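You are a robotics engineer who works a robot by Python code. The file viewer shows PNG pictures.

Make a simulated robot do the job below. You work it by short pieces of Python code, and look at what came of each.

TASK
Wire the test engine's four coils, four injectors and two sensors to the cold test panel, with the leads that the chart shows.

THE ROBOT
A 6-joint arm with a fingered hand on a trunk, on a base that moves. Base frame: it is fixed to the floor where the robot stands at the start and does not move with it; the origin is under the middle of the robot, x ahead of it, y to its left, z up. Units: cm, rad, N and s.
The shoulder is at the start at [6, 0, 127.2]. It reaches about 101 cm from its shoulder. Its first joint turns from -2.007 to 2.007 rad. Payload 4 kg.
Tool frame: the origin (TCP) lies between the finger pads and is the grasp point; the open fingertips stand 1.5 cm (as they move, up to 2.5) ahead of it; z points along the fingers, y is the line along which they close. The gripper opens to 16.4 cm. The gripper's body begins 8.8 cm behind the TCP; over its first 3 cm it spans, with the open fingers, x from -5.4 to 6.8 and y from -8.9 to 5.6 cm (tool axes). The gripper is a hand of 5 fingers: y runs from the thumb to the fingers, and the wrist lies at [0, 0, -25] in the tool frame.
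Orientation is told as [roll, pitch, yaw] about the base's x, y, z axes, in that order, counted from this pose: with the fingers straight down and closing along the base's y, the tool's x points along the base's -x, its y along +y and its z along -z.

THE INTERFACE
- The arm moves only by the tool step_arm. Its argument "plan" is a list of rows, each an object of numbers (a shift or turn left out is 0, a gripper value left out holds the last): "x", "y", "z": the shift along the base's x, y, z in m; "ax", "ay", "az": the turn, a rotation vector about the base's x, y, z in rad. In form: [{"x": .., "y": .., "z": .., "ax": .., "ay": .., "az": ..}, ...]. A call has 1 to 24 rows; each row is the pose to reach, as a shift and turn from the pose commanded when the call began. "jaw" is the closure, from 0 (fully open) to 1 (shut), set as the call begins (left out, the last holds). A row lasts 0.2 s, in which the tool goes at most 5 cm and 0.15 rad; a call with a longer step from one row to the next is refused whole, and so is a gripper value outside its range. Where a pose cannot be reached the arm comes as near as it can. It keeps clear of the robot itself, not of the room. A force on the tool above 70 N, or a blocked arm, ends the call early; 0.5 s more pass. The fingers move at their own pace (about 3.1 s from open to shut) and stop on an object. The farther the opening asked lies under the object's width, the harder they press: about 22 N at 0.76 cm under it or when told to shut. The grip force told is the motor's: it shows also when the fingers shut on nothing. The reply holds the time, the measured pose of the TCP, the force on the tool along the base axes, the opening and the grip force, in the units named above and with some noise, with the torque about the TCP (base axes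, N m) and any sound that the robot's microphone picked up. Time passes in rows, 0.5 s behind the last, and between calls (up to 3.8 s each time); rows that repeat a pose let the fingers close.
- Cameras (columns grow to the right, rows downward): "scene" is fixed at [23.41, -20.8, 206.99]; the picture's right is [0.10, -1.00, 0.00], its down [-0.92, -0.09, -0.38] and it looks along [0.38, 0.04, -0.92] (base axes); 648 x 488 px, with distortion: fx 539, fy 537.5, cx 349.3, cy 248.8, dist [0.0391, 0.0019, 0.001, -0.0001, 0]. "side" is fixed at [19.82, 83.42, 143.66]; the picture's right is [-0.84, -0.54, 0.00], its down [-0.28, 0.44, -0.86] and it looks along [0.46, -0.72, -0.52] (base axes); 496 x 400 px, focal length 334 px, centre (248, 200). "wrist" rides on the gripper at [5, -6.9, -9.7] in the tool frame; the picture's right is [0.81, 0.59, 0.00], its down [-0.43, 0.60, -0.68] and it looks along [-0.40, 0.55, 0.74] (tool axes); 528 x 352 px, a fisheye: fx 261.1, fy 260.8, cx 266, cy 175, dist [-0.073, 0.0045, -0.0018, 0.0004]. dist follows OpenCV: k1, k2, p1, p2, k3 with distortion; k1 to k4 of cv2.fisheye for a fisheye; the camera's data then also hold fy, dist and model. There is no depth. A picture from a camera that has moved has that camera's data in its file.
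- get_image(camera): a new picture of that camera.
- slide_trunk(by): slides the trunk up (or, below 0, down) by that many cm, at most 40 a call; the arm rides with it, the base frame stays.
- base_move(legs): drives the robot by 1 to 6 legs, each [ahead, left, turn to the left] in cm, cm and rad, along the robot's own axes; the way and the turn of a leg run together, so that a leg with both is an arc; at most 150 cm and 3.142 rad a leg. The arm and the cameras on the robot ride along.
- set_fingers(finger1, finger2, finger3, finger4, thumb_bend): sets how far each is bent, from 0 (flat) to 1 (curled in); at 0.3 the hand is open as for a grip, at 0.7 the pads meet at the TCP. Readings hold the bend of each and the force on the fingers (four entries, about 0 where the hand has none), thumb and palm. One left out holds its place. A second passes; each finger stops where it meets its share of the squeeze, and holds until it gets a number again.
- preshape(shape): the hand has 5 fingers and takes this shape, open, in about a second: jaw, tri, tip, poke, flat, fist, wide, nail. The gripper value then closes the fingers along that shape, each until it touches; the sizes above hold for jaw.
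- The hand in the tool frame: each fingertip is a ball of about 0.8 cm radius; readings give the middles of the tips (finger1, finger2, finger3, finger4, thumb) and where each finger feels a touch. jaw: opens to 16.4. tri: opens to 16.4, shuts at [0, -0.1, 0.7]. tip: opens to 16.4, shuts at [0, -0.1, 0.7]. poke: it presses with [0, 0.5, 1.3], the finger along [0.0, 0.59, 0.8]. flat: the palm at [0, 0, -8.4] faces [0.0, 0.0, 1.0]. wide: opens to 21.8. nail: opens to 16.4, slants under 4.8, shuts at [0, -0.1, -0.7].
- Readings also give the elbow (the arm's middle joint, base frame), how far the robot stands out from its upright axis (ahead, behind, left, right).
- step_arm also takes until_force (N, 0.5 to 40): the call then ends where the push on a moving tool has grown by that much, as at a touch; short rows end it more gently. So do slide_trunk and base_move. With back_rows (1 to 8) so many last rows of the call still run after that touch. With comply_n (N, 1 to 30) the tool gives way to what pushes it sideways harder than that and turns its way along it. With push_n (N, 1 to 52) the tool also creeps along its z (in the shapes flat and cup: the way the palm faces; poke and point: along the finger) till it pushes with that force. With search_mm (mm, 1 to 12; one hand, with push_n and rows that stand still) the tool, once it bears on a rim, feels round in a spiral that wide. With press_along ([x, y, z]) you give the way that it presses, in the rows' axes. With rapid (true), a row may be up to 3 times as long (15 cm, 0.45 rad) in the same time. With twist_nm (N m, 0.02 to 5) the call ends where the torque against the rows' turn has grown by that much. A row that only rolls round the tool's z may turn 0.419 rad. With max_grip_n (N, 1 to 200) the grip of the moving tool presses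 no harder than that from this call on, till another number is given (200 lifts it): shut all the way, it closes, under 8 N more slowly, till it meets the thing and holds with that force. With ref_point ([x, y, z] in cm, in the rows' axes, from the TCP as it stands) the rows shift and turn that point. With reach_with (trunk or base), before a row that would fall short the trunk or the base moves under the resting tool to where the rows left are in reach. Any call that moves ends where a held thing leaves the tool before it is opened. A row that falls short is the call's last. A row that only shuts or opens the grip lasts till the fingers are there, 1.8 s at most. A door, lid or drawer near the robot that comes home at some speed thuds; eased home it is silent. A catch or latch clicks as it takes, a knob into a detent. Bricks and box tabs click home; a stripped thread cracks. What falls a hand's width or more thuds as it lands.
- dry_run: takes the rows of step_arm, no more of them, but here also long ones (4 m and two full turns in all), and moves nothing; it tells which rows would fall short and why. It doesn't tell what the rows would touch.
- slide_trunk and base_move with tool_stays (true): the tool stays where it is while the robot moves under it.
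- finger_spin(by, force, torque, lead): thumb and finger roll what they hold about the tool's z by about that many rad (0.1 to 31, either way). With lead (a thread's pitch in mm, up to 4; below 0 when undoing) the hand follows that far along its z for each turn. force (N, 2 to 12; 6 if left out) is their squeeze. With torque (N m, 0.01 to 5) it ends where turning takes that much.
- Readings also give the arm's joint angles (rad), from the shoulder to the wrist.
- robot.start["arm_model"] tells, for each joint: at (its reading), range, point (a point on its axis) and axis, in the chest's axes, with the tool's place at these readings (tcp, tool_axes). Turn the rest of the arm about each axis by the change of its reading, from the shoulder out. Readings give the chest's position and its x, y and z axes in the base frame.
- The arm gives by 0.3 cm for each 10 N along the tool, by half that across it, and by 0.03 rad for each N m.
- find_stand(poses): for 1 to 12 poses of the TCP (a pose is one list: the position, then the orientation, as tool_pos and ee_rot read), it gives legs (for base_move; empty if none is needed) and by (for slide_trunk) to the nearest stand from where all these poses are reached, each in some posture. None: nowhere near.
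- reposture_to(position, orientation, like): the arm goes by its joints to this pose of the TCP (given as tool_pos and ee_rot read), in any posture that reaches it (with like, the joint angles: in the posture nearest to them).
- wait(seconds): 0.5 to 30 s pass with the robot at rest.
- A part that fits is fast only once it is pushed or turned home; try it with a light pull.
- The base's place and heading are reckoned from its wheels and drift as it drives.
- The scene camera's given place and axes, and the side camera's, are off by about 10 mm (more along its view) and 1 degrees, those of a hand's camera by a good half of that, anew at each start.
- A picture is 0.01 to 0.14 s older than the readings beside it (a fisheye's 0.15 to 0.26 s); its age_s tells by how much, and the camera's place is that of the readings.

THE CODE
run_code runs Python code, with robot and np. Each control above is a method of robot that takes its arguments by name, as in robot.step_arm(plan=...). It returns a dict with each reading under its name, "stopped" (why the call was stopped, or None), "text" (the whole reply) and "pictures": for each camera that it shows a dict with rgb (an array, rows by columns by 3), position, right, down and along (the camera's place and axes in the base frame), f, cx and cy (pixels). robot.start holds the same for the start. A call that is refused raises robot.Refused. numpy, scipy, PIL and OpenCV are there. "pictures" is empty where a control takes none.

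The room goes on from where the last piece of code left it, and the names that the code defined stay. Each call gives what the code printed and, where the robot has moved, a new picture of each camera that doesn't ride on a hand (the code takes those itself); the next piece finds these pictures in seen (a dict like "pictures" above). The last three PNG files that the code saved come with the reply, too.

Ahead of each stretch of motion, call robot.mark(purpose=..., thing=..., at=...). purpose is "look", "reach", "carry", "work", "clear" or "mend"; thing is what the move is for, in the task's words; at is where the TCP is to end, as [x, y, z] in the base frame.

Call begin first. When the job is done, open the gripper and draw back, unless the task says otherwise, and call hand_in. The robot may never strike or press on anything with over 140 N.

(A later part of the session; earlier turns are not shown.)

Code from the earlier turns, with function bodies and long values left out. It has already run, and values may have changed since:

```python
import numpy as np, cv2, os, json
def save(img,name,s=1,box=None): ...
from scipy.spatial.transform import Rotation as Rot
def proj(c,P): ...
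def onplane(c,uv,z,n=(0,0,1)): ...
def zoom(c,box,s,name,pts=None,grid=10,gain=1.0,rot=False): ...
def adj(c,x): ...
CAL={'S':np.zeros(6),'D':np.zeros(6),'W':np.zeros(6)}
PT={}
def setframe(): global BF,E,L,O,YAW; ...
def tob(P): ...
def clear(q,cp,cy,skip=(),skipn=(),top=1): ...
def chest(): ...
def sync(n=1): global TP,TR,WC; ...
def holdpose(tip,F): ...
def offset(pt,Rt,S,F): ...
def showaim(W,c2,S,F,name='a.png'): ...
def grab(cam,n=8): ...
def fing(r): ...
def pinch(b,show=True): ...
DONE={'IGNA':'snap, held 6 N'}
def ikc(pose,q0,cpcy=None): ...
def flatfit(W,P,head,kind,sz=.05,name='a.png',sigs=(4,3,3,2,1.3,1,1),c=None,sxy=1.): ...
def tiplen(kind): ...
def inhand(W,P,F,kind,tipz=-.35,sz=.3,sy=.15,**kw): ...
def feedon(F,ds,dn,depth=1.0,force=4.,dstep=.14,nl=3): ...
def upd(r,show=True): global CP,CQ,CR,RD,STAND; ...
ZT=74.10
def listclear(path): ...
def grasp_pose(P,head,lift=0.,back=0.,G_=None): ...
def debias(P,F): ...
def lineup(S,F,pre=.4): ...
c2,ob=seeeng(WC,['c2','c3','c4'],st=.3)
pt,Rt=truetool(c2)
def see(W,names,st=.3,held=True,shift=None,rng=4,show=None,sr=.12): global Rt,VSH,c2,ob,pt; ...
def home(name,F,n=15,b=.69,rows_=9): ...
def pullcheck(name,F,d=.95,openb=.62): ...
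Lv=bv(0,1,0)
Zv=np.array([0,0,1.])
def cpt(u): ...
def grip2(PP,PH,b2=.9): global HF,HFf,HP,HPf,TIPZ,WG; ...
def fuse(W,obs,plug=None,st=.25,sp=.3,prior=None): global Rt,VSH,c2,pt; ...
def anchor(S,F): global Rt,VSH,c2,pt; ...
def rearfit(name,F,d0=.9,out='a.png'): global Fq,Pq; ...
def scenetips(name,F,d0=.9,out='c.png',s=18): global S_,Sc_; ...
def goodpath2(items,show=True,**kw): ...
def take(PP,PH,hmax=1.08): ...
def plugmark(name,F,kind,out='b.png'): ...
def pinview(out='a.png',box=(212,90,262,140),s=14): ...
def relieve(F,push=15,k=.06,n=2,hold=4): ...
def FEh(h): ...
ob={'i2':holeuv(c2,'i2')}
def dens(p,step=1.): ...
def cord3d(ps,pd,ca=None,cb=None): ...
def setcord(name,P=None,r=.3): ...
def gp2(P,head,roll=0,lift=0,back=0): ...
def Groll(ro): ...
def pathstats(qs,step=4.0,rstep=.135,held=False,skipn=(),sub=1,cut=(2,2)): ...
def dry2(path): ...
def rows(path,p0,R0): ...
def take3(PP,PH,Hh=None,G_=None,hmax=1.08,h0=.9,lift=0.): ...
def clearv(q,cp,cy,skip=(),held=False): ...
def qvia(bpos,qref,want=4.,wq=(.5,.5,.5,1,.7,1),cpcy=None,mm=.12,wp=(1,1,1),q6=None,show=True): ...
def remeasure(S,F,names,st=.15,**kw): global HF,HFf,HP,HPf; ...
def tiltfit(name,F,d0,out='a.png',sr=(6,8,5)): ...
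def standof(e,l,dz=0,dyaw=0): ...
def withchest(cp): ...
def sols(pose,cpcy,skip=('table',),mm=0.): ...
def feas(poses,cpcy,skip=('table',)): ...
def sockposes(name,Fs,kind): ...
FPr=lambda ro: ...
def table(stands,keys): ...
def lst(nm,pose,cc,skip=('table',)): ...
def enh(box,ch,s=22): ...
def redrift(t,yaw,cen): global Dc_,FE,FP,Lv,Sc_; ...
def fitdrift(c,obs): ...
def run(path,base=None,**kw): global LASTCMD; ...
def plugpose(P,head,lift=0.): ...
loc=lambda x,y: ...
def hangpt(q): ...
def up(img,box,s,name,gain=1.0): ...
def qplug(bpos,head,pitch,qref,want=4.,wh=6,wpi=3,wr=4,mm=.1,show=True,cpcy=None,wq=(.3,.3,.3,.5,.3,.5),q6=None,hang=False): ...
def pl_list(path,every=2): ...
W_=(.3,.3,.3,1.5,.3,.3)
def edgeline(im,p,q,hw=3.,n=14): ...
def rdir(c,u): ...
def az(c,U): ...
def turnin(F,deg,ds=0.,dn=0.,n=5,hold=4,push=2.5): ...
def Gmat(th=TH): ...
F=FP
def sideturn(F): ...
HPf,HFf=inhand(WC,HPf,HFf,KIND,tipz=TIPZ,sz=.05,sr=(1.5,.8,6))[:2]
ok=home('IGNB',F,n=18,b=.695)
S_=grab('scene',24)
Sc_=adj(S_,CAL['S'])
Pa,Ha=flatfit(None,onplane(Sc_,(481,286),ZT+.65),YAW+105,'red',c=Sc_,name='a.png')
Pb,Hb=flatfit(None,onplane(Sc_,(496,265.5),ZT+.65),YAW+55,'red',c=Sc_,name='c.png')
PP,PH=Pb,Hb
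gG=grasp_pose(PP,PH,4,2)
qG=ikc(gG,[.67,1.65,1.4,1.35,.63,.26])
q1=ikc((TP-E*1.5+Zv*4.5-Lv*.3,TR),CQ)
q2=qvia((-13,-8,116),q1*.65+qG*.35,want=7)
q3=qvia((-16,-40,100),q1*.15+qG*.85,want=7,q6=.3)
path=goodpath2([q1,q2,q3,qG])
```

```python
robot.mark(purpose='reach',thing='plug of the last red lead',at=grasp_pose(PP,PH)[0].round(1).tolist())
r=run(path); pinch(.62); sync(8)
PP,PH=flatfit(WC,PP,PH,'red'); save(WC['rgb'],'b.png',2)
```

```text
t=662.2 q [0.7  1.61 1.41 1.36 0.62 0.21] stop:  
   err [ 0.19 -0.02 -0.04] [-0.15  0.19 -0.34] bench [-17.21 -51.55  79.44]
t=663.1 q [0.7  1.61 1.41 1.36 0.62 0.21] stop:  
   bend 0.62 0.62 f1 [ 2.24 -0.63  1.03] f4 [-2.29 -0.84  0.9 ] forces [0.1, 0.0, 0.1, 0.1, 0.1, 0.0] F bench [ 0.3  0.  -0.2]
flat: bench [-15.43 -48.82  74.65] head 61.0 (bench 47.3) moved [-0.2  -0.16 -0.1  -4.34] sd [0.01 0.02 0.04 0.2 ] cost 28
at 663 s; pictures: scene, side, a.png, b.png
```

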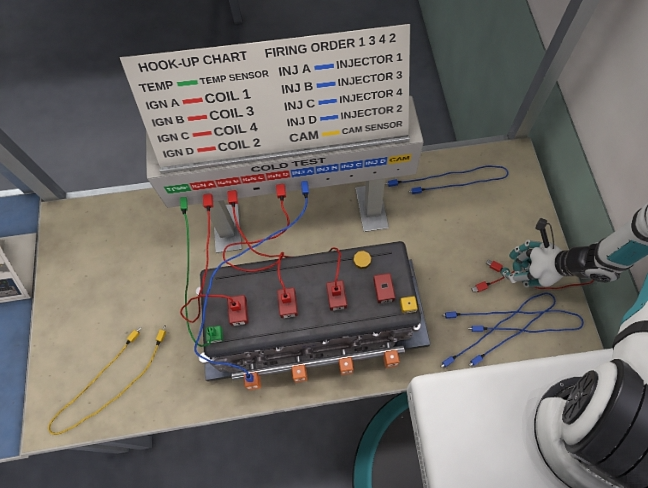

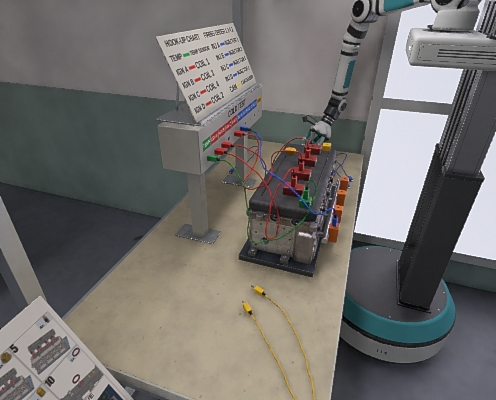

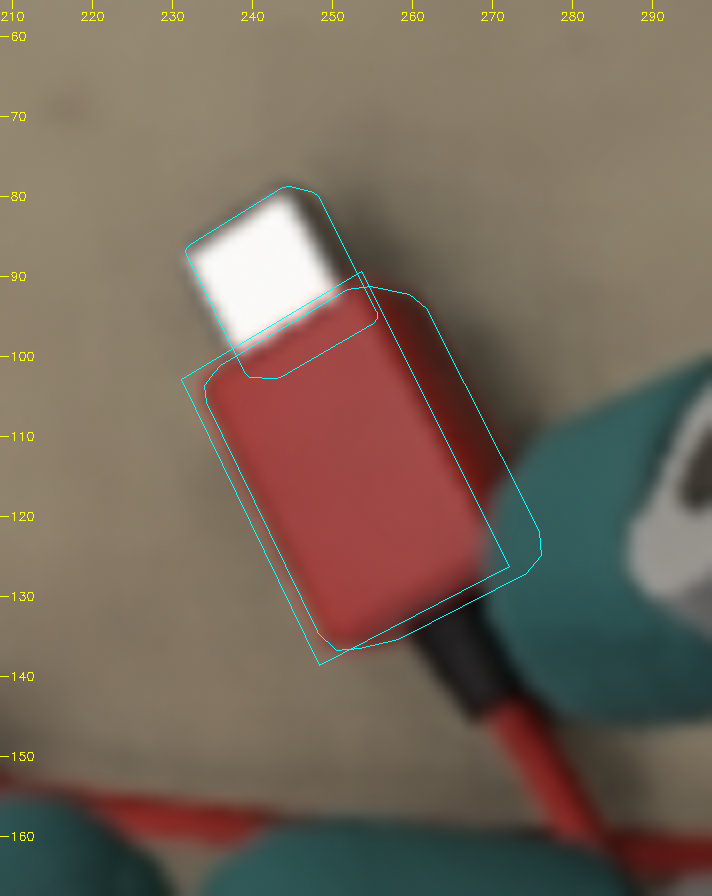

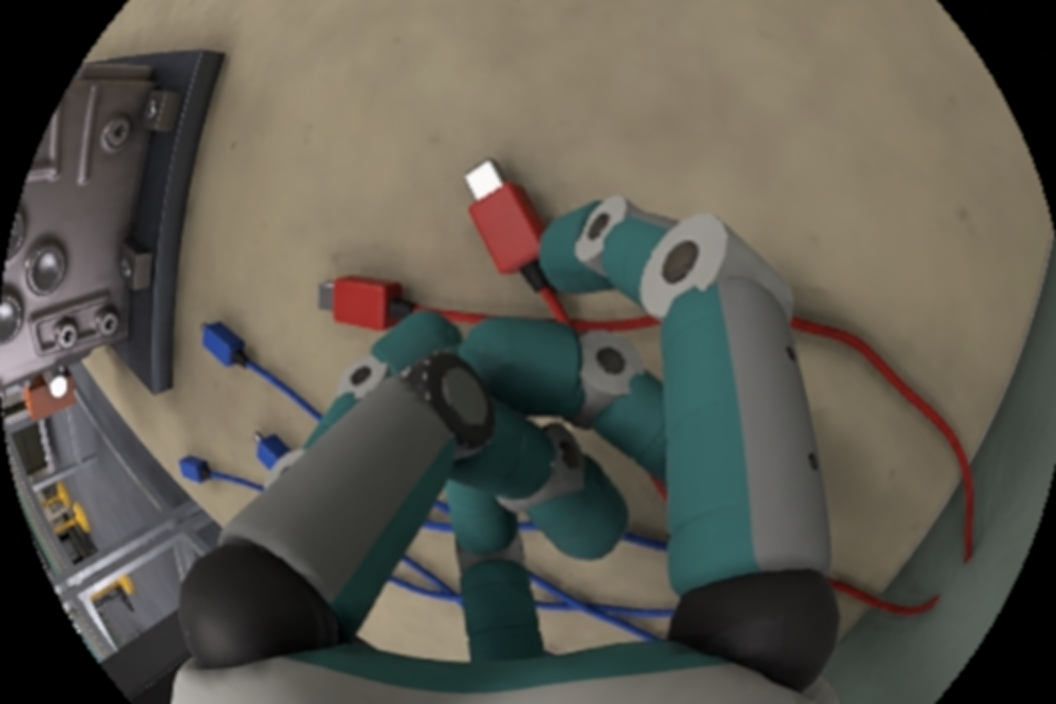

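```python
KIND='red'; XG=-.6
PP,PH=take3(PP,PH)
```

```text
t=664.6 q [0.66 1.72 1.32 1.49 0.61 0.18] stop:  
   err [-0.09  0.03 -0.02] [ 0.07 -0.13  0.14] bench [-16.55 -49.9   75.46]
   bend 0.62 0.62 f1 [ 2.24 -0.63  1.03] f4 [-2.29 -0.84  0.9 ] forces [0.0, 0.0, 0.0, 0.1, 0.0, 0.0] F bench [ 0.1 -0.   0.6]
flat: bench [-15.43 -48.87  74.64] head 60.9 (bench 47.2) moved [ 0.01 -0.05 -0.11 -0.14] sd [0.01 0.02 0.04 0.22] cost 32
   tips in plug frame [[-0.4, 2.12, -0.35], [-0.32, -2.41, -0.57]] over bench [0.89 1.11]
t=665.5 q [0.67 1.72 1.32 1.49 0.61 0.17] stop:  ['touch: [[0.92, -0.34, 0.55], -, -, [-0.99, -0.36, 0.48], -]']
   bend 0.67 0.67 f1 [ 1.42 -0.27  0.88] f4 [-1.48 -0.39  0.92] forces [5.3, 0.1, 0.1, 5.2, 0.0, 0.0] F bench [-0.1  0.4  0.1]
t=666.3 q [0.67 1.72 1.32 1.49 0.61 0.17] stop:  ['touch: [[0.87, -0.25, 0.59], -, -, [-0.95, -0.37, 0.6], -]']
   bend 0.68 0.67 f1 [ 1.42 -0.27  0.88] f4 [-1.55 -0.33  0.89] forces [7.5, 0.1, 0.0, 7.5, 0.0, 0.0] F bench [0.4 0.4 0.8]
   tips over bench [0.85 0.87] TIPZ -0.21
in hand: shift [ 0.34 -0.02  0.31] roll,pitch,yaw [-3.1 -3.4  1.2] sd [0.02, 0.03, 0.06, 1.12, 0.7, 0.48] cost 20 co [-0.14, -0.85] tips [[-0.54, 1.47, -0.19], [-0.55, -1.5, -0.38]]
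at 666 s; pictures: scene, side, a.png
```

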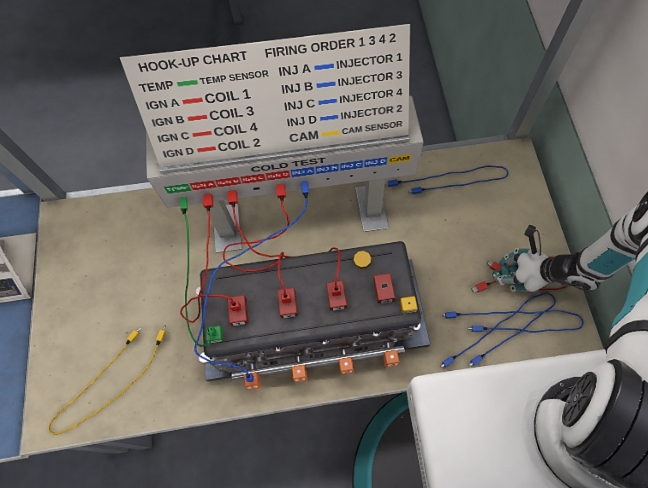

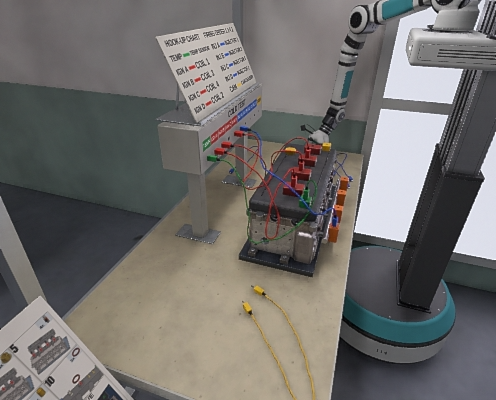

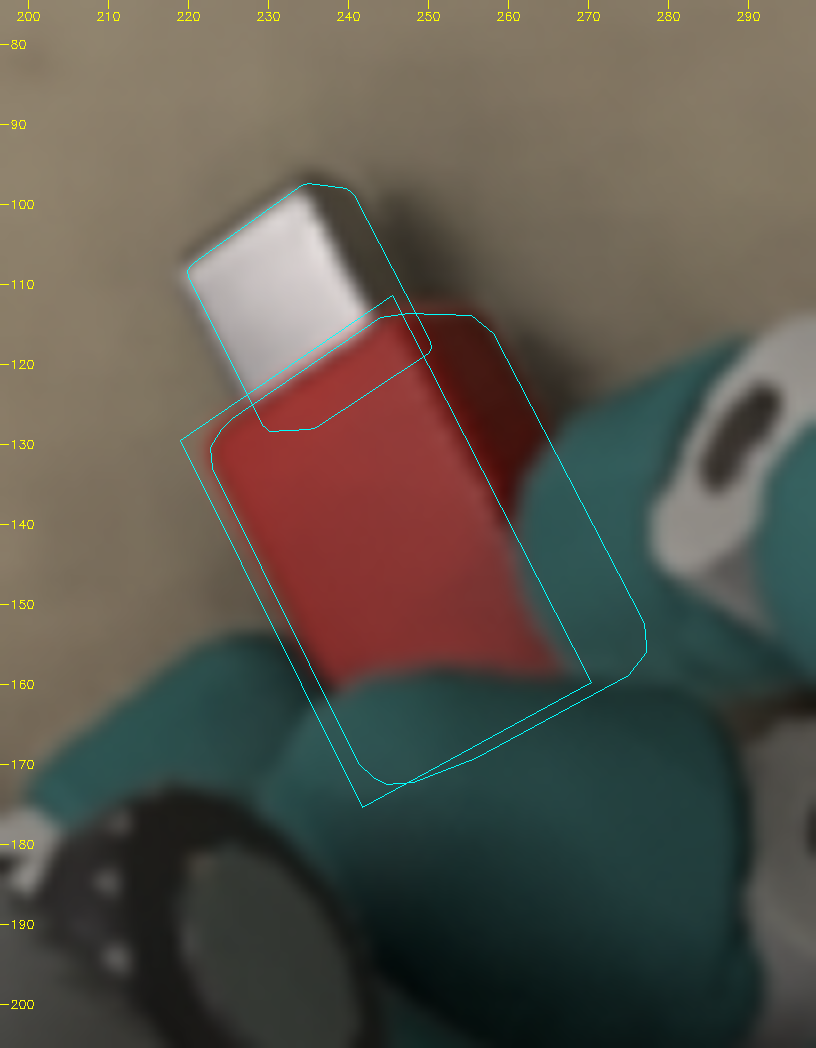

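```python
S=PT['c4']; F=FEh(0); gE=holdpose(S-1.6*F[:,0],F); lst('c4',gE,chest())
qE=ikc(gE,[-.91,1.21,2.29,.77,-1.2,.3]); qE0=ikc(holdpose(S-3.8*F[:,0]-Lv*.7,F),qE)
q1=ikc((TP+Zv*4,TR),CQ)
q2=qplug((-18,-42,95),60,0,[.5,1.1,1.9,1.2,.6,.3],wq=W_,wh=2,wr=1,wpi=2,want=6)
q3=qplug((-22,-29,105),100,-25,[-.1,.75,2.35,.9,0,.5],wq=(.3,.3,.3,1.5,1,1),wh=2,wr=1,wpi=1,want=6)
q4=qplug((-23,-21,106),145,-60,(q3*.35+qE*.65),wq=(.3,.3,.3,1.5,1,1),wh=2,wr=1,wpi=1,want=5)
path=goodpath2([q1,q2,q3,q4,qE0,qE])
if path: pl_list(path)
```

```text
c4         0.13 [-0.89  1.14  2.34 -2.37  1.17 -2.87] cl 3.6 sum -5.2 | 0.22 [-0.89  1.14  2.34  0.77 -1.17  0.27] cl 3.6 sum 1.0
   via [-18. -42.  95.] [0.53 1.18 1.85 1.23 0.66 0.36] (11.1, 'wall', 'wrist') head 61 pitch -0 roll -5 hang [-21.  -47.2  94. ]
   via [-22. -29. 105.] [-0.08  0.71  2.28  0.92  0.13  0.54] (9.2, 'cam', 'f4tip') head 100 pitch -31 roll 7 hang [-21.3 -34.6 104.7]
   via [-23. -21. 106.] [-0.62  0.76  2.42  0.86 -0.57  0.4 ] (7.7, 'cam', 'f4tip') head 147 pitch -66 roll 12 hang [-20.8 -23.7 106.5]
rows 29 margin 0.14 dq 0.11 q end [-0.89  1.14  2.34  0.77 -1.17  0.27] min clear [(2.2, 'table', 'f4tip', 0), (3.6, 'c4', 'f1tip', 28)] end (3.6, 'c4', 'f1tip', 28)
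   way [[-17, -50, 77], [-16, -47, 88], [-18, -41, 96], [-20, -35, 102], [-21, -30, 105], [-24, -27, 104], [-24, -24, 104], [-23, -21, 106], [-21, -18, 108], [-24, -17, 104]] min|j6| 0.039 dry True
0 [-17. -50.  77.] [0.66 1.66 1.38 1.51 0.61 0.16] h 46 p -1 r 1 [(2.2, 'table', 'f4tip'), (6.0, 'wall', 'wrist')]
2 [-16. -49.  84.] [0.64 1.47 1.59 1.47 0.62 0.19] h 48 p -0 r 0 [(6.5, 'wall', 'wrist'), (9.2, 'table', 'f1tip')]
4 [-17. -45.  91.] [0.58 1.3  1.74 1.33 0.65 0.3 ] h 55 p 0 r -3 [(8.6, 'wall', 'wrist'), (15.2, 'table', 'f1tip')]
6 [-18. -41.  96.] [0.5  1.14 1.88 1.2  0.66 0.38] h 63 p -1 r -5 [(12.3, 'wall', 'wrist'), (14.0, 'elugs', 'f4tip')]
8 [-20. -37. 101.] [0.35 0.96 2.03 1.09 0.55 0.45] h 74 p -8 r -3 [(12.4, 'engine', 'f4tip'), (12.8, 'elugs', 'f4tip')]
10 [-20. -33. 103.] [0.18 0.82 2.15 1.   0.4  0.5 ] h 84 p -17 r 1 [(11.3, 'cam', 'f4tip'), (11.6, 'engine', 'f4tip')]
12 [-21. -30. 105.] [0.01 0.73 2.24 0.94 0.22 0.53] h 94 p -26 r 5 [(10.1, 'cam', 'f4tip'), (11.1, 'engine', 'f4tip')]
14 [-23. -28. 105.] [-0.16  0.71  2.31  0.9   0.04  0.54] h 106 p -35 r 8 [(8.1, 'cam', 'f4tip'), (9.6, 'engine', 'f1tip')]
16 [-24. -26. 104.] [-0.32  0.72  2.36  0.89 -0.14  0.5 ] h 118 p -43 r 9 [(6.8, 'cam', 'f4tip'), (8.1, 'c4', 'f1tip')]
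18 [-24. -24. 104.] [-0.46  0.73  2.4   0.88 -0.32  0.46] h 131 p -52 r 10 [(6.4, 'cam', 'f4tip'), (7.3, 'c4', 'f1tip')]
20 [-24. -22. 105.] [-0.58  0.75  2.42  0.86 -0.51  0.41] h 143 p -62 r 11 [(7.1, 'cam', 'f4tip'), (7.5, 'c4', 'f1tip')]
22 [-22. -20. 107.] [-0.68  0.79  2.42  0.84 -0.71  0.37] h 155 p -73 r 12 [(7.7, 'red3~3', 'f1pip'), (8.0, 'red3~2', 'f1pip')]
24 [-21. -18. 108.] [-0.76  0.86  2.42  0.8  -0.93  0.32] h 166 p -83 r 9 [(6.5, 'red3~3', 'f1pip'), (6.7, 'red3~2', 'f1pip')]
26 [-22. -17. 106.] [-0.84  1.    2.41  0.76 -1.14  0.26] h 177 p -91 r 3 [(5.8, 'red3~2', 'f1pip'), (5.9, 'chest', 'wrist')]
28 [-24. -16. 102.] [-0.89  1.14  2.34  0.77 -1.17  0.27] h -180 p -90 r 0 [(3.6, 'c4', 'f1tip'), (4.7, 'cam', 'f4tip')]
at 666 s; pictures: scene, side
```

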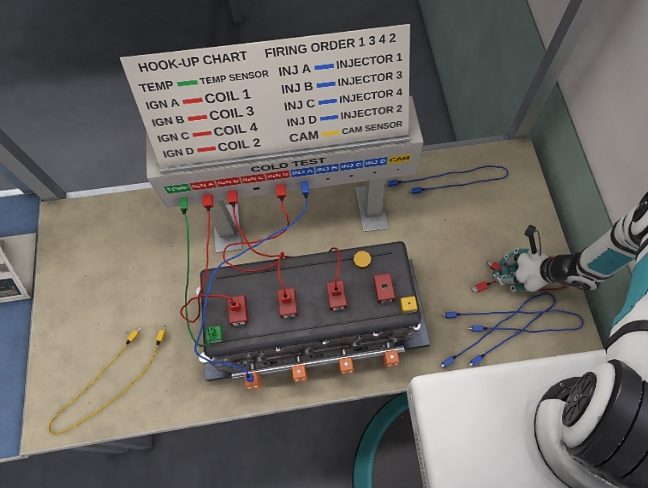

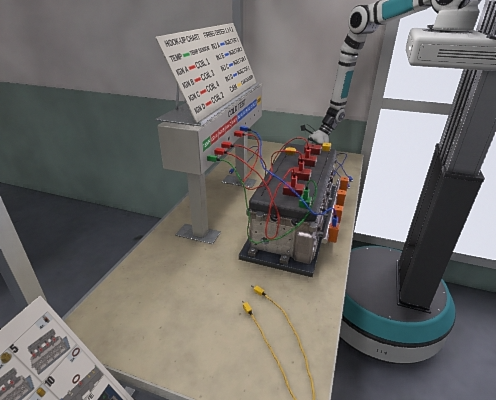

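```python
robot.mark(purpose='carry',thing='red plug to coil 4',at=holdpose(S+.9*F[:,0],F)[0].round(1).tolist())
r=run(path); fing(r); sync(16)
HPf,HFf=inhand(WC,HPf,HFf,KIND,tipz=TIPZ,sz=.08,sr=(1.5,8,6))[:2]; HPf,HFf=inhand(WC,HPf,HFf,KIND,tipz=TIPZ,sz=.08,sr=(1.5,8,6))[:2]; HP,HF=debias(HPf,HFf)
see(WC,['c4'],st=.4,shift=[0,-.15,.1],rng=6); o,a=offset(pt,Rt,S,F); showaim(WC,c2,S,F); sideturn(F)
D_=grab('side',32); Dc_=adj(D_,CAL['D'])
tipw=pt+Rt@(HP+HF[:,0]*tiplen(KIND)); u=proj(Dc_,np.array([tipw,pt+Rt@HP,S]))
zoom(D_,(int(u[0,0])-14,int(u[0,1])-18,int(u[0,0])+16,int(u[0,1])+12),26,'b.png',pts=u,gain=1.4)
S_=grab('scene',12); Sc_=adj(S_,CAL['S']); zoom(S_,(360,220,560,350),5,'c.png',gain=1.2)
```

```text
t=670.3 q [-0.15  0.71  2.31  0.95  0.04  0.48] stop:  ['touch: [[0.86, -0.24, 0.48], -, -, [-1.02, -0.32, 0.57], -]']
t=674.2 q [-0.88  1.13  2.35  0.76 -1.18  0.27] stop:  ['touch: [[0.86, -0.18, 0.54], -, -, [-0.98, -0.3, 0.57], -]']
   err [-0.07 -0.08  0.03] [-0.11  0.09  0.11] bench [-24.19 -16.49 102.1 ]
   bend 0.68 0.67 f1 [ 1.5  -0.16  0.8 ] f4 [-1.55 -0.33  0.89] forces [7.2, 0.0, 0.0, 7.1, 0.0, 0.0] F bench [0.2 0.4 0.4]
in hand: shift [0.38 0.07 0.13] roll,pitch,yaw [-4.7  5.   3.4] sd [0.02, 0.03, 0.06, 1.08, 1.79, 0.99] cost 25 co [-0.31, -0.17] tips [[-0.64, 1.48, -0.07], [-0.62, -1.56, -0.33]]
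in hand: shift [0.38 0.07 0.12] roll,pitch,yaw [-5.5  5.5  3.7] sd [0.01, 0.03, 0.06, 1.07, 1.72, 0.98] cost 24 co [-0.22, -0.13] tips [[-0.63, 1.48, -0.05], [-0.62, -1.56, -0.35]]
view shift (bench) [-0.1  -0.12 -0.11] rot [-0.  0.  0.] sd [0.07 0.15 0.37] res {'c4': [-0.0, -0.0]}
   total view shift [-0.1  -0.27 -0.01]
tip from socket (along,side,down) [-1.6  -0.14 -0.8 ] angles [-2.5  9.1  2.3]
   turn about the axis by tips line / nominal grip / picture fit [ 1.7  1.2 -2.3]
at 674 s; pictures: scene, side, a.png, b.png, c.png
```

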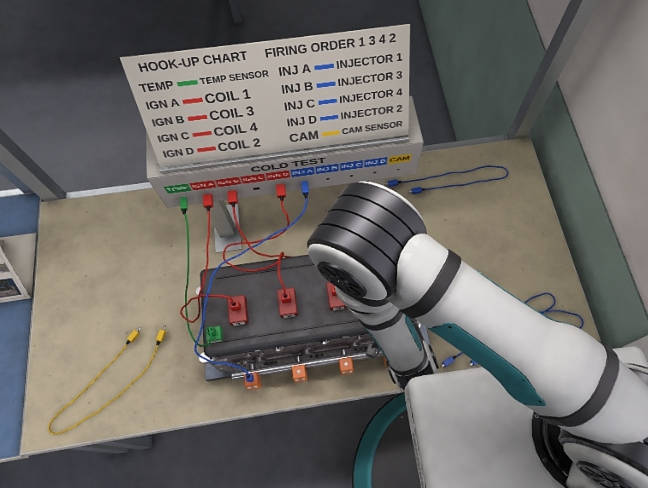

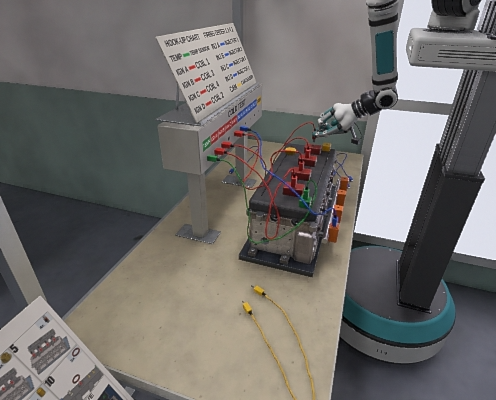

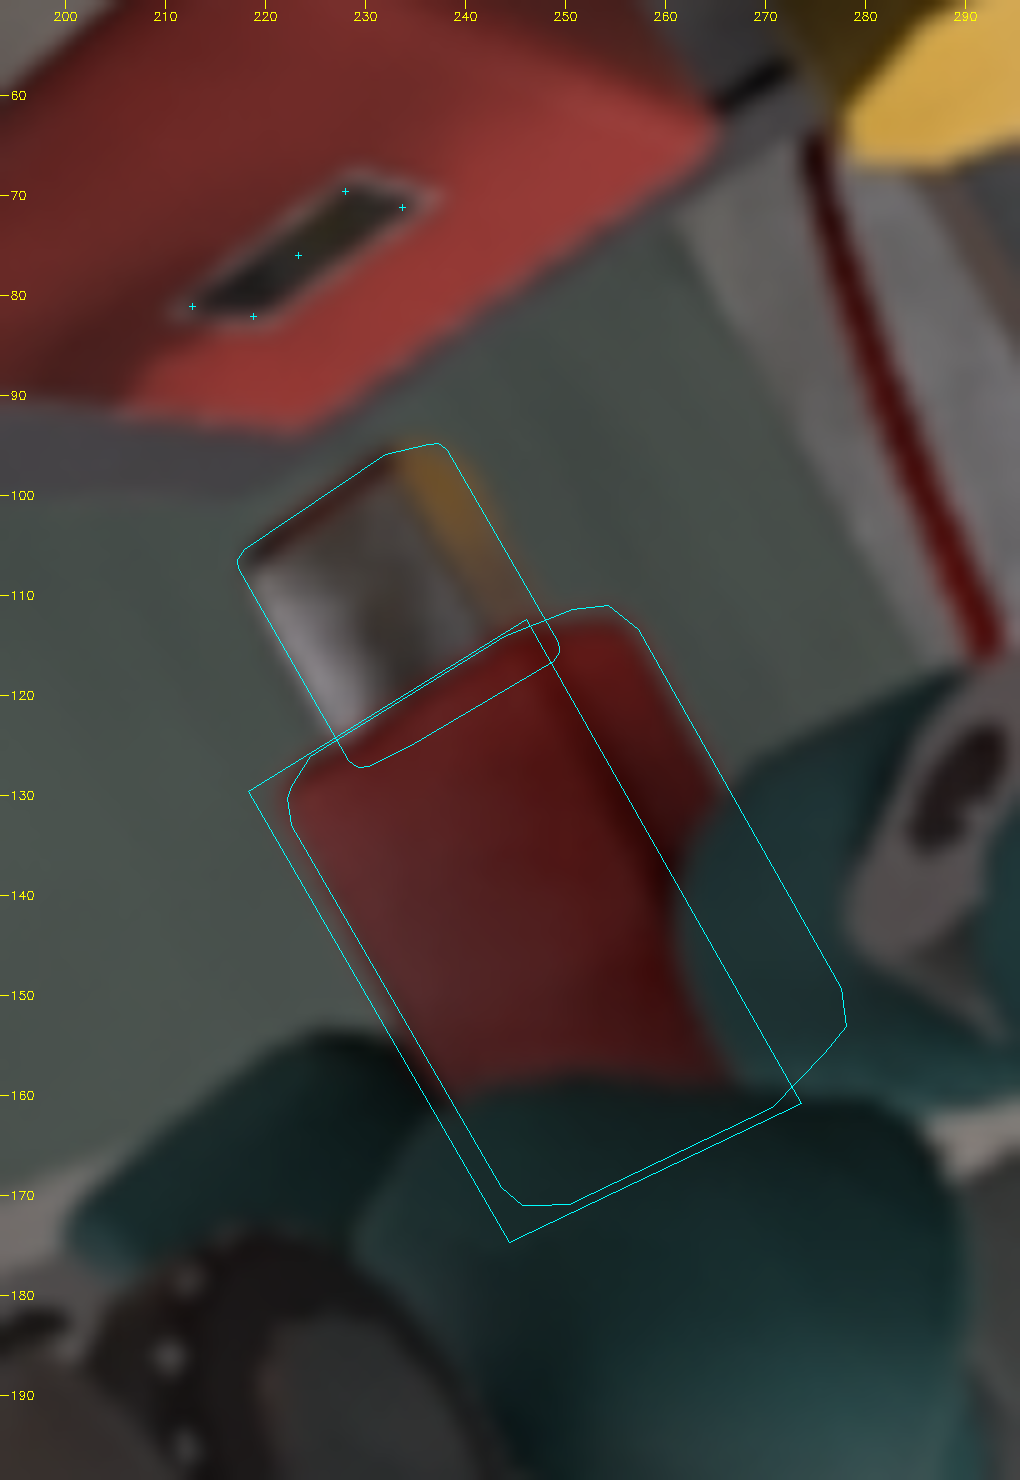

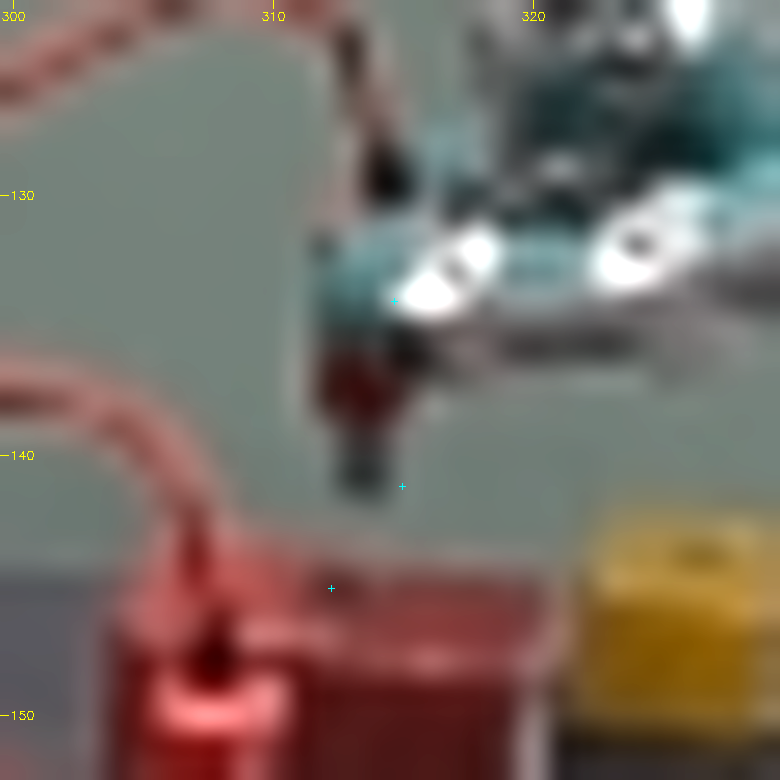

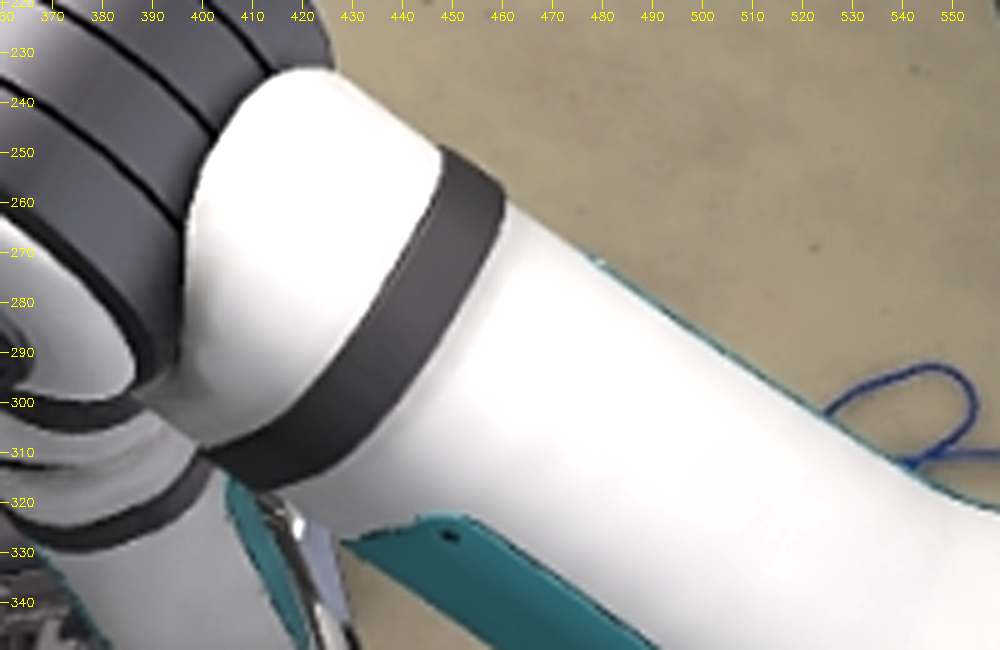

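```python
def setangles(F,roll,pitch,yaw=None):
    """fix the held plug's turn and pitch (degrees from the socket's frame) and refit its place in the hand camera"""
    global HPf,HFf,HP,HF
    a0=np.degrees(Rot.from_matrix(F.T@Rt@HF).as_rotvec()); Fw=F@Rot.from_rotvec(np.radians([roll,pitch,a0[2] if yaw is None else yaw])).as_matrix(); F0=Rt.T@Fw
    piv=HP-HF[:,0]*.6; P0=piv+F0[:,0]*.6
    HP,HF=inhand(WC,P0,F0,KIND,tipz=TIPZ,sz=.15,sr=(.05,.05,4))[:2]; HPf,HFf=HP,HF
setangles(F,1.4,2.3)
def sidefuse(name,uvtip,uvsock,st=.3):
    tp_=HP+HF[:,0]*tiplen(KIND); off=np.array(uvsock)-proj(Dc_,PT[name])[0]
    fuse(WC,{name:ob[name]},plug=[(Dc_,tp_,np.array(uvtip)-off)],st=st,sp=.25); return offset(pt,Rt,PT[name],F)
im=D_['f32'].mean(2); 
print(np.round(im[138:143,309:319]).astype(int)); print(np.round(D_['f32'][143:148,309:317,0]).astype(int))
o,a=sidefuse('c4',(313.4,141.3),(312.35,145.05)); showaim(WC,c2,S,F)
```

```text
in hand: shift [0.36 0.1  0.04] roll,pitch,yaw [0.1 1.3 1.7] sd [0.02, 0.04, 0.08, 0.05, 0.05, 0.64] cost 27 co [-0.35, -0.44] tips [[-0.67, 1.42, -0.05], [-0.56, -1.64, -0.07]]
[[87 89 96 42 25 22 51 94 89 86]
 [87 88 93 78 40 40 79 90 87 86]
 [85 86 88 86 45 46 84 87 85 84]
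 [84 84 86 82 43 45 85 86 85 84]
 [84 85 85 86 78 73 87 86 85 84]]
[[114 102  97  94  92  93  87  84]
 [125 112 106  93  95  98  96  94]
 [131 119 101  72  70  88  84  85]
 [120 126 105  90  82  88  92  95]
 [131 141 126 120 100  98  97 101]]
   fused view shift [ 0.36 -0.47 -0.22] sd [0.09 0.04 0.04] res [-0.   0.1  0.6 -0.5]
tip from socket (along,side,down) [-1.39 -0.38 -0.22] angles [1.4 2.3 0.4]
at 674 s; pictures: a.png
```

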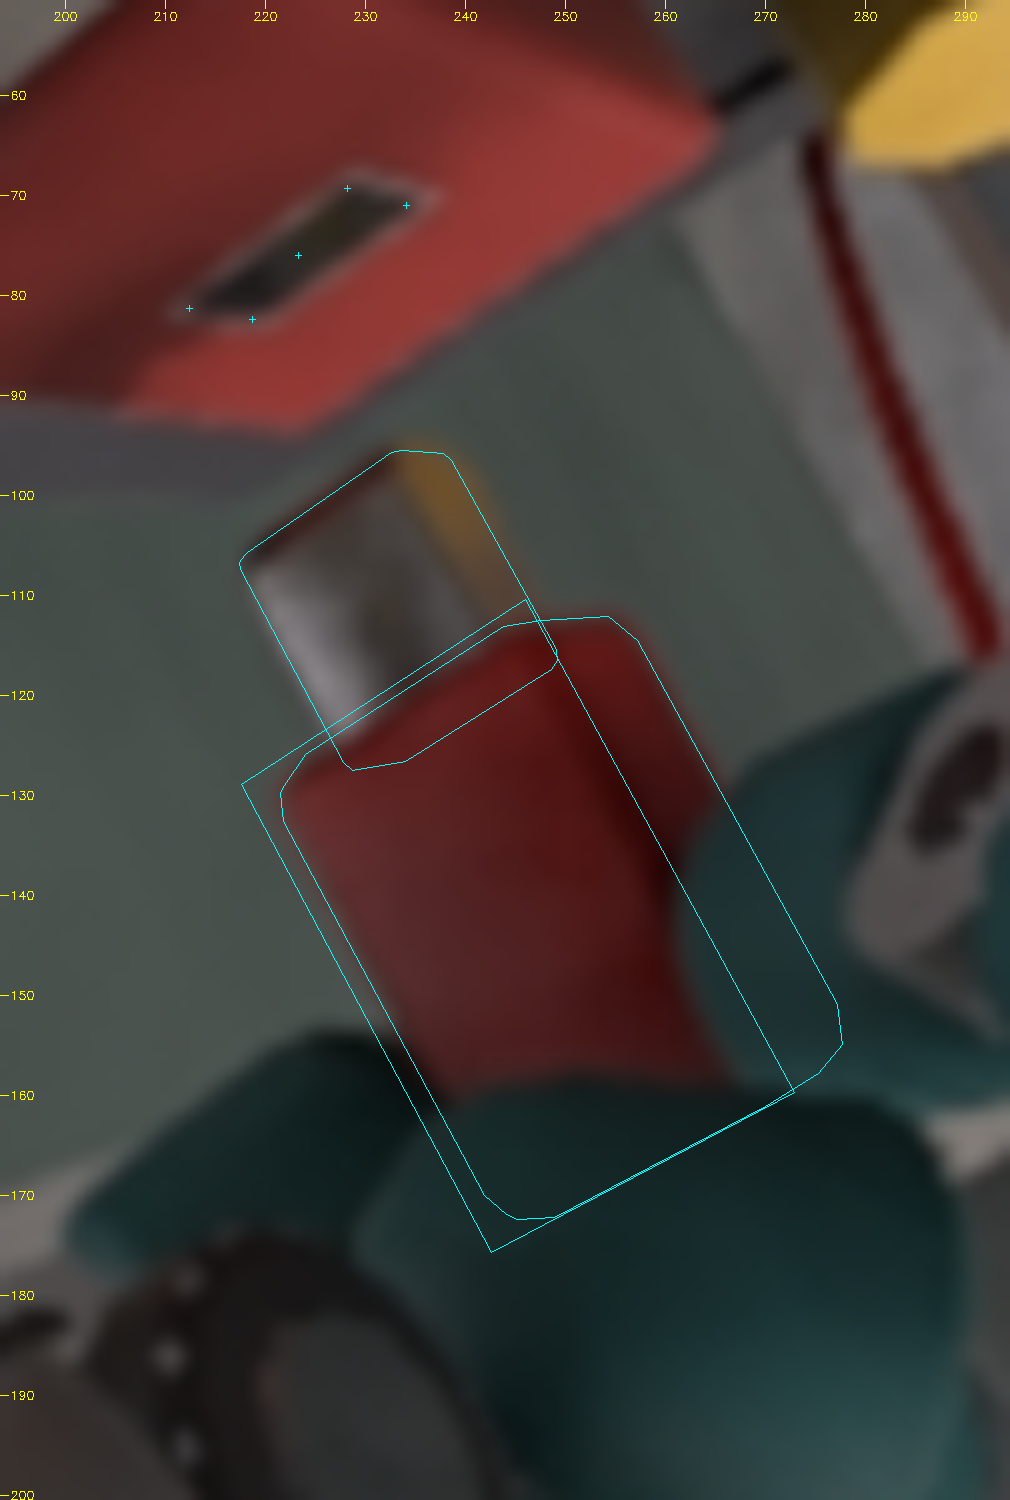

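```python
o,a=sidefuse('c4',(313.45,141.3),(312.5,145.2))
Dsock=D_
lineup(S,F,.6); sync(16); see(WC,['c4'],st=.12,rng=3); a0=np.degrees(Rot.from_matrix(F.T@Rt@HF).as_rotvec()); setangles(F,a0[0],a0[1]); offset(pt,Rt,S,F); showaim(WC,c2,S,F); sideturn(F)
D_=grab('side',48); Dc_=adj(D_,CAL['D'])
tipw=pt+Rt@(HP+HF[:,0]*tiplen(KIND)); u=proj(Dc_,np.array([tipw,pt+Rt@HP,S])); print(u)
zoom(D_,(302,126,324,152),30,'b.png',pts=u,gain=1.4,grid=2); print(np.round(D_['f32'].mean(2)[139:146,309:317]).astype(int))
```

```text
fused view shift [ 0.44 -0.5  -0.26] sd [0.09 0.04 0.04] res [-0.  -0.   0.1  0.2]
tip from socket (along,side,down) [-1.36 -0.42 -0.14] angles [1.4 2.3 0.4]
t=675.3 q [-0.91  1.19  2.32  0.78 -1.23  0.27] stop:  ['touch: [[0.87, -0.16, 0.5], -, -, [-1.0, -0.31, 0.52], -]']
   err [-0.09  0.11 -0.1 ] [-0.1   0.05 -0.29] bench [-24.26 -15.93 101.22]
   bend 0.68 0.67 f1 [ 1.5  -0.16  0.8 ] f4 [-1.55 -0.33  0.89] forces [7.1, 0.0, 0.0, 7.2, 0.1, 0.0] F bench [-0.7 -0.  -1.1]
view shift (bench) [0.05 0.   0.14] rot [ 0.03 -0.02 -0.  ] sd [0.04 0.05 0.11] res {'c4': [0.0, 0.1]}
   total view shift [ 0.49 -0.5  -0.12]
in hand: shift [ 0.36  0.13 -0.01] roll,pitch,yaw [0.1 1.3 1.4] sd [0.02, 0.04, 0.08, 0.05, 0.05, 0.62] cost 29 co [-0.29, -0.49] tips [[-0.68, 1.39, -0.01], [-0.56, -1.66, -0.02]]
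tip from socket (along,side,down) [-0.64  0.13 -0.06] angles [ 0.3  0.  -0.4]
   turn about the axis by tips line / nominal grip / picture fit [0.5 0.2 0.3]
[[312.52 143.66]
 [313.31 136.79]
 [312.23 145.15]]
[[90 92 90 41 36 41 43 49]
 [88 91 89 43 28 33 52 60]
 [87 90 95 61 37 43 80 89]
 [88 88 94 72 51 74 95 91]
 [95 91 94 62 47 75 93 90]
 [86 79 84 65 55 77 89 89]
 [82 77 70 43 44 55 57 56]]
at 675 s; pictures: scene, side, a.png, b.png
```

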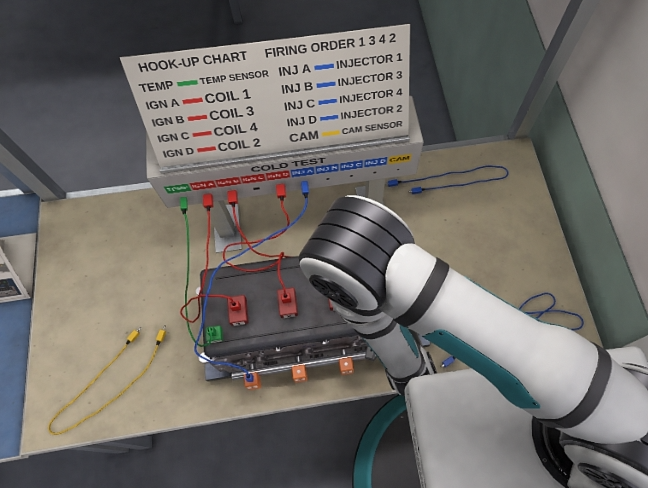

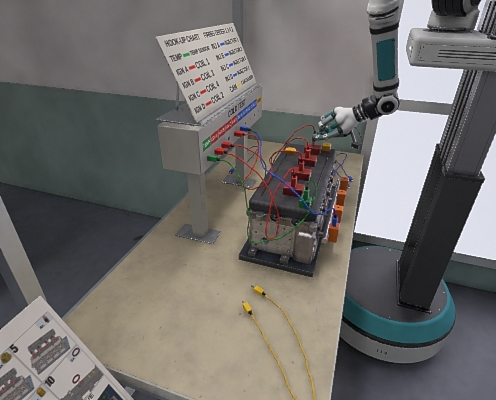

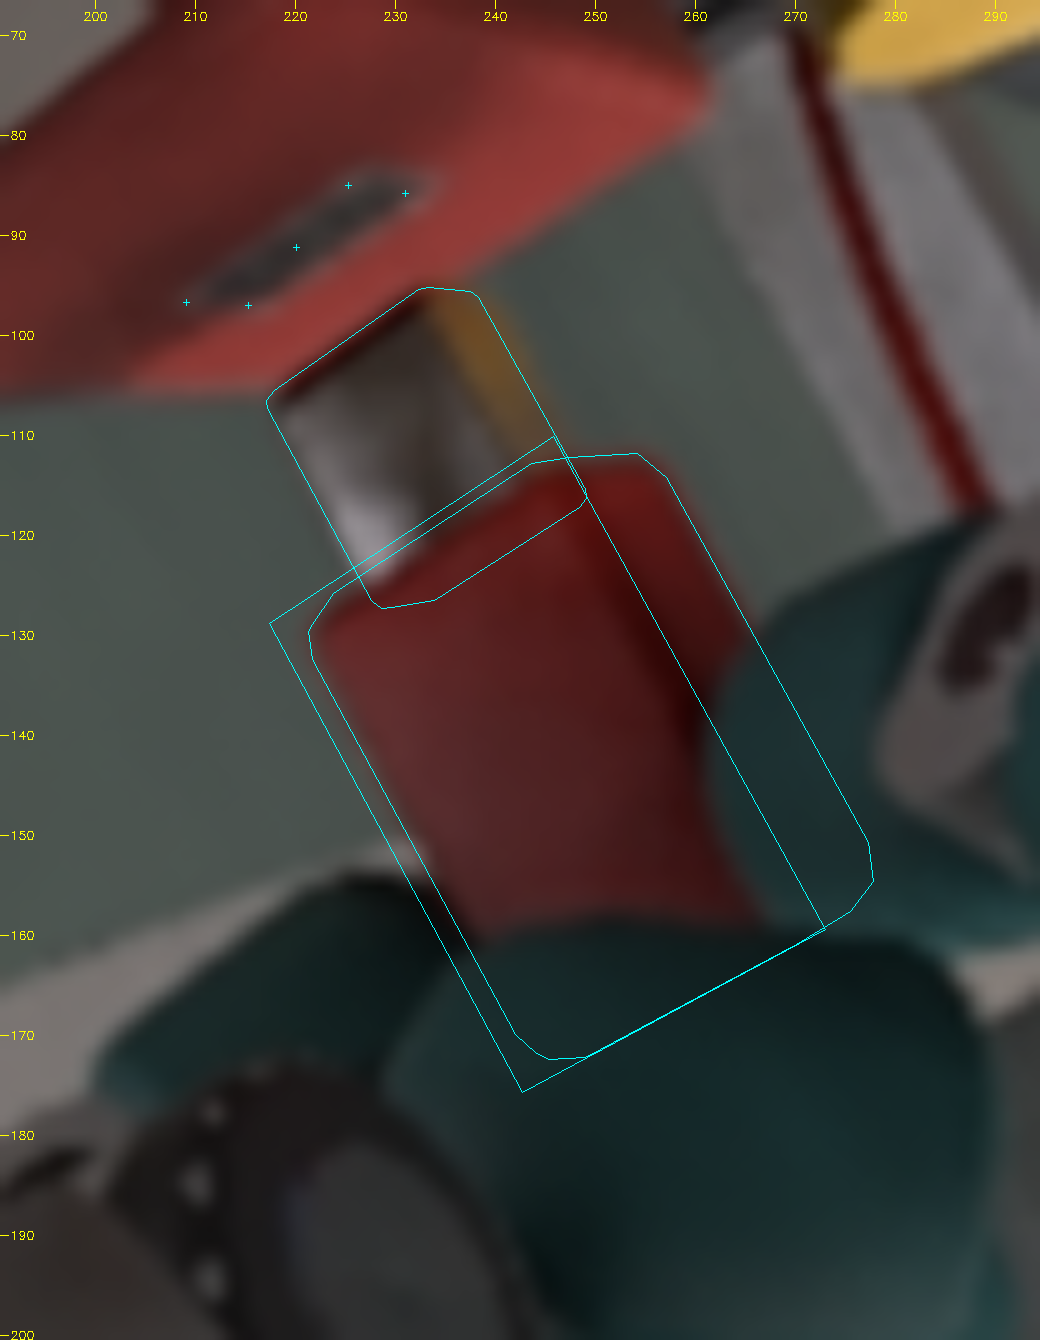

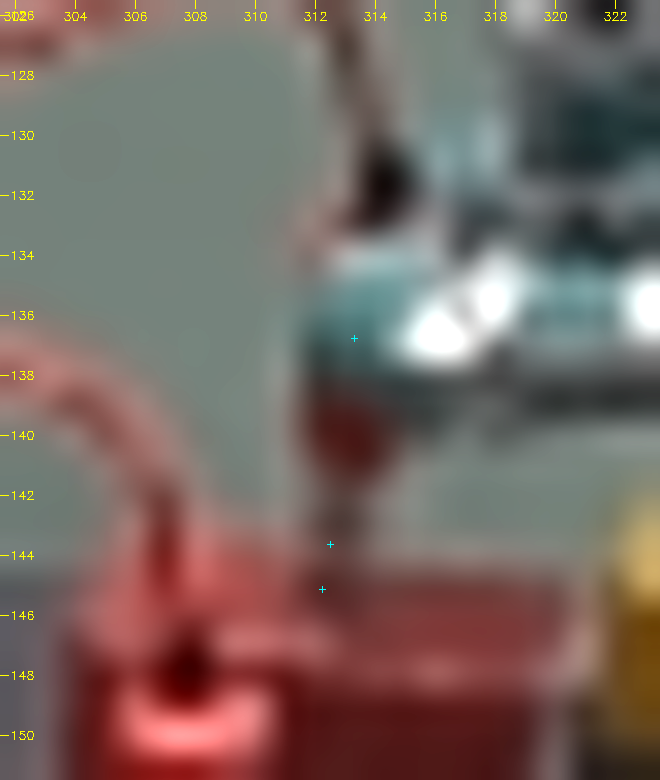

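```python
r=feedon(F,-.12,.05,1.6,4.5); sync(10); fuse(WC,{},st=.1)
a0=np.degrees(Rot.from_matrix(F.T@Rt@HF).as_rotvec()); setangles(F,a0[0],a0[1]); offset(pt,Rt,S,F); pinview('a.png',(195,75,285,165),10)
```

```text
t=678.1 q [-0.91  1.23  2.29  0.78 -1.24  0.28] stop: stopped in row 11: the force on the tool changed by as much as was asked; t ['touch: [[0.93, -0.06, 0.5], -, -, [-0.99, -0.17, 0.61], -]']
   bend 0.68 0.67 f1 [ 1.48 -0.09  0.78] f4 [-1.54 -0.27  0.85] forces [7.3, 0.0, 0.0, 7.5, 0.1, 0.0] F bench [-0.2 -0.  -0.2]
   moved [ 1.33 -0.13 -0.11]
   fused view shift [ 0.49 -0.5  -0.12] sd [0.1 0.1 0.1] res []
in hand: shift [0.22 0.09 0.16] roll,pitch,yaw [0.2 1.3 3.5] sd [0.02, 0.04, 0.09, 0.05, 0.05, 0.85] cost 24 co [0.38, -0.13] tips [[-0.55, 1.43, -0.16], [-0.54, -1.6, -0.19]]
tip from socket (along,side,down) [ 0.55  0.06 -0.01] angles [0.2 0.2 1.7]
at 678 s; pictures: scene, side, a.png
```

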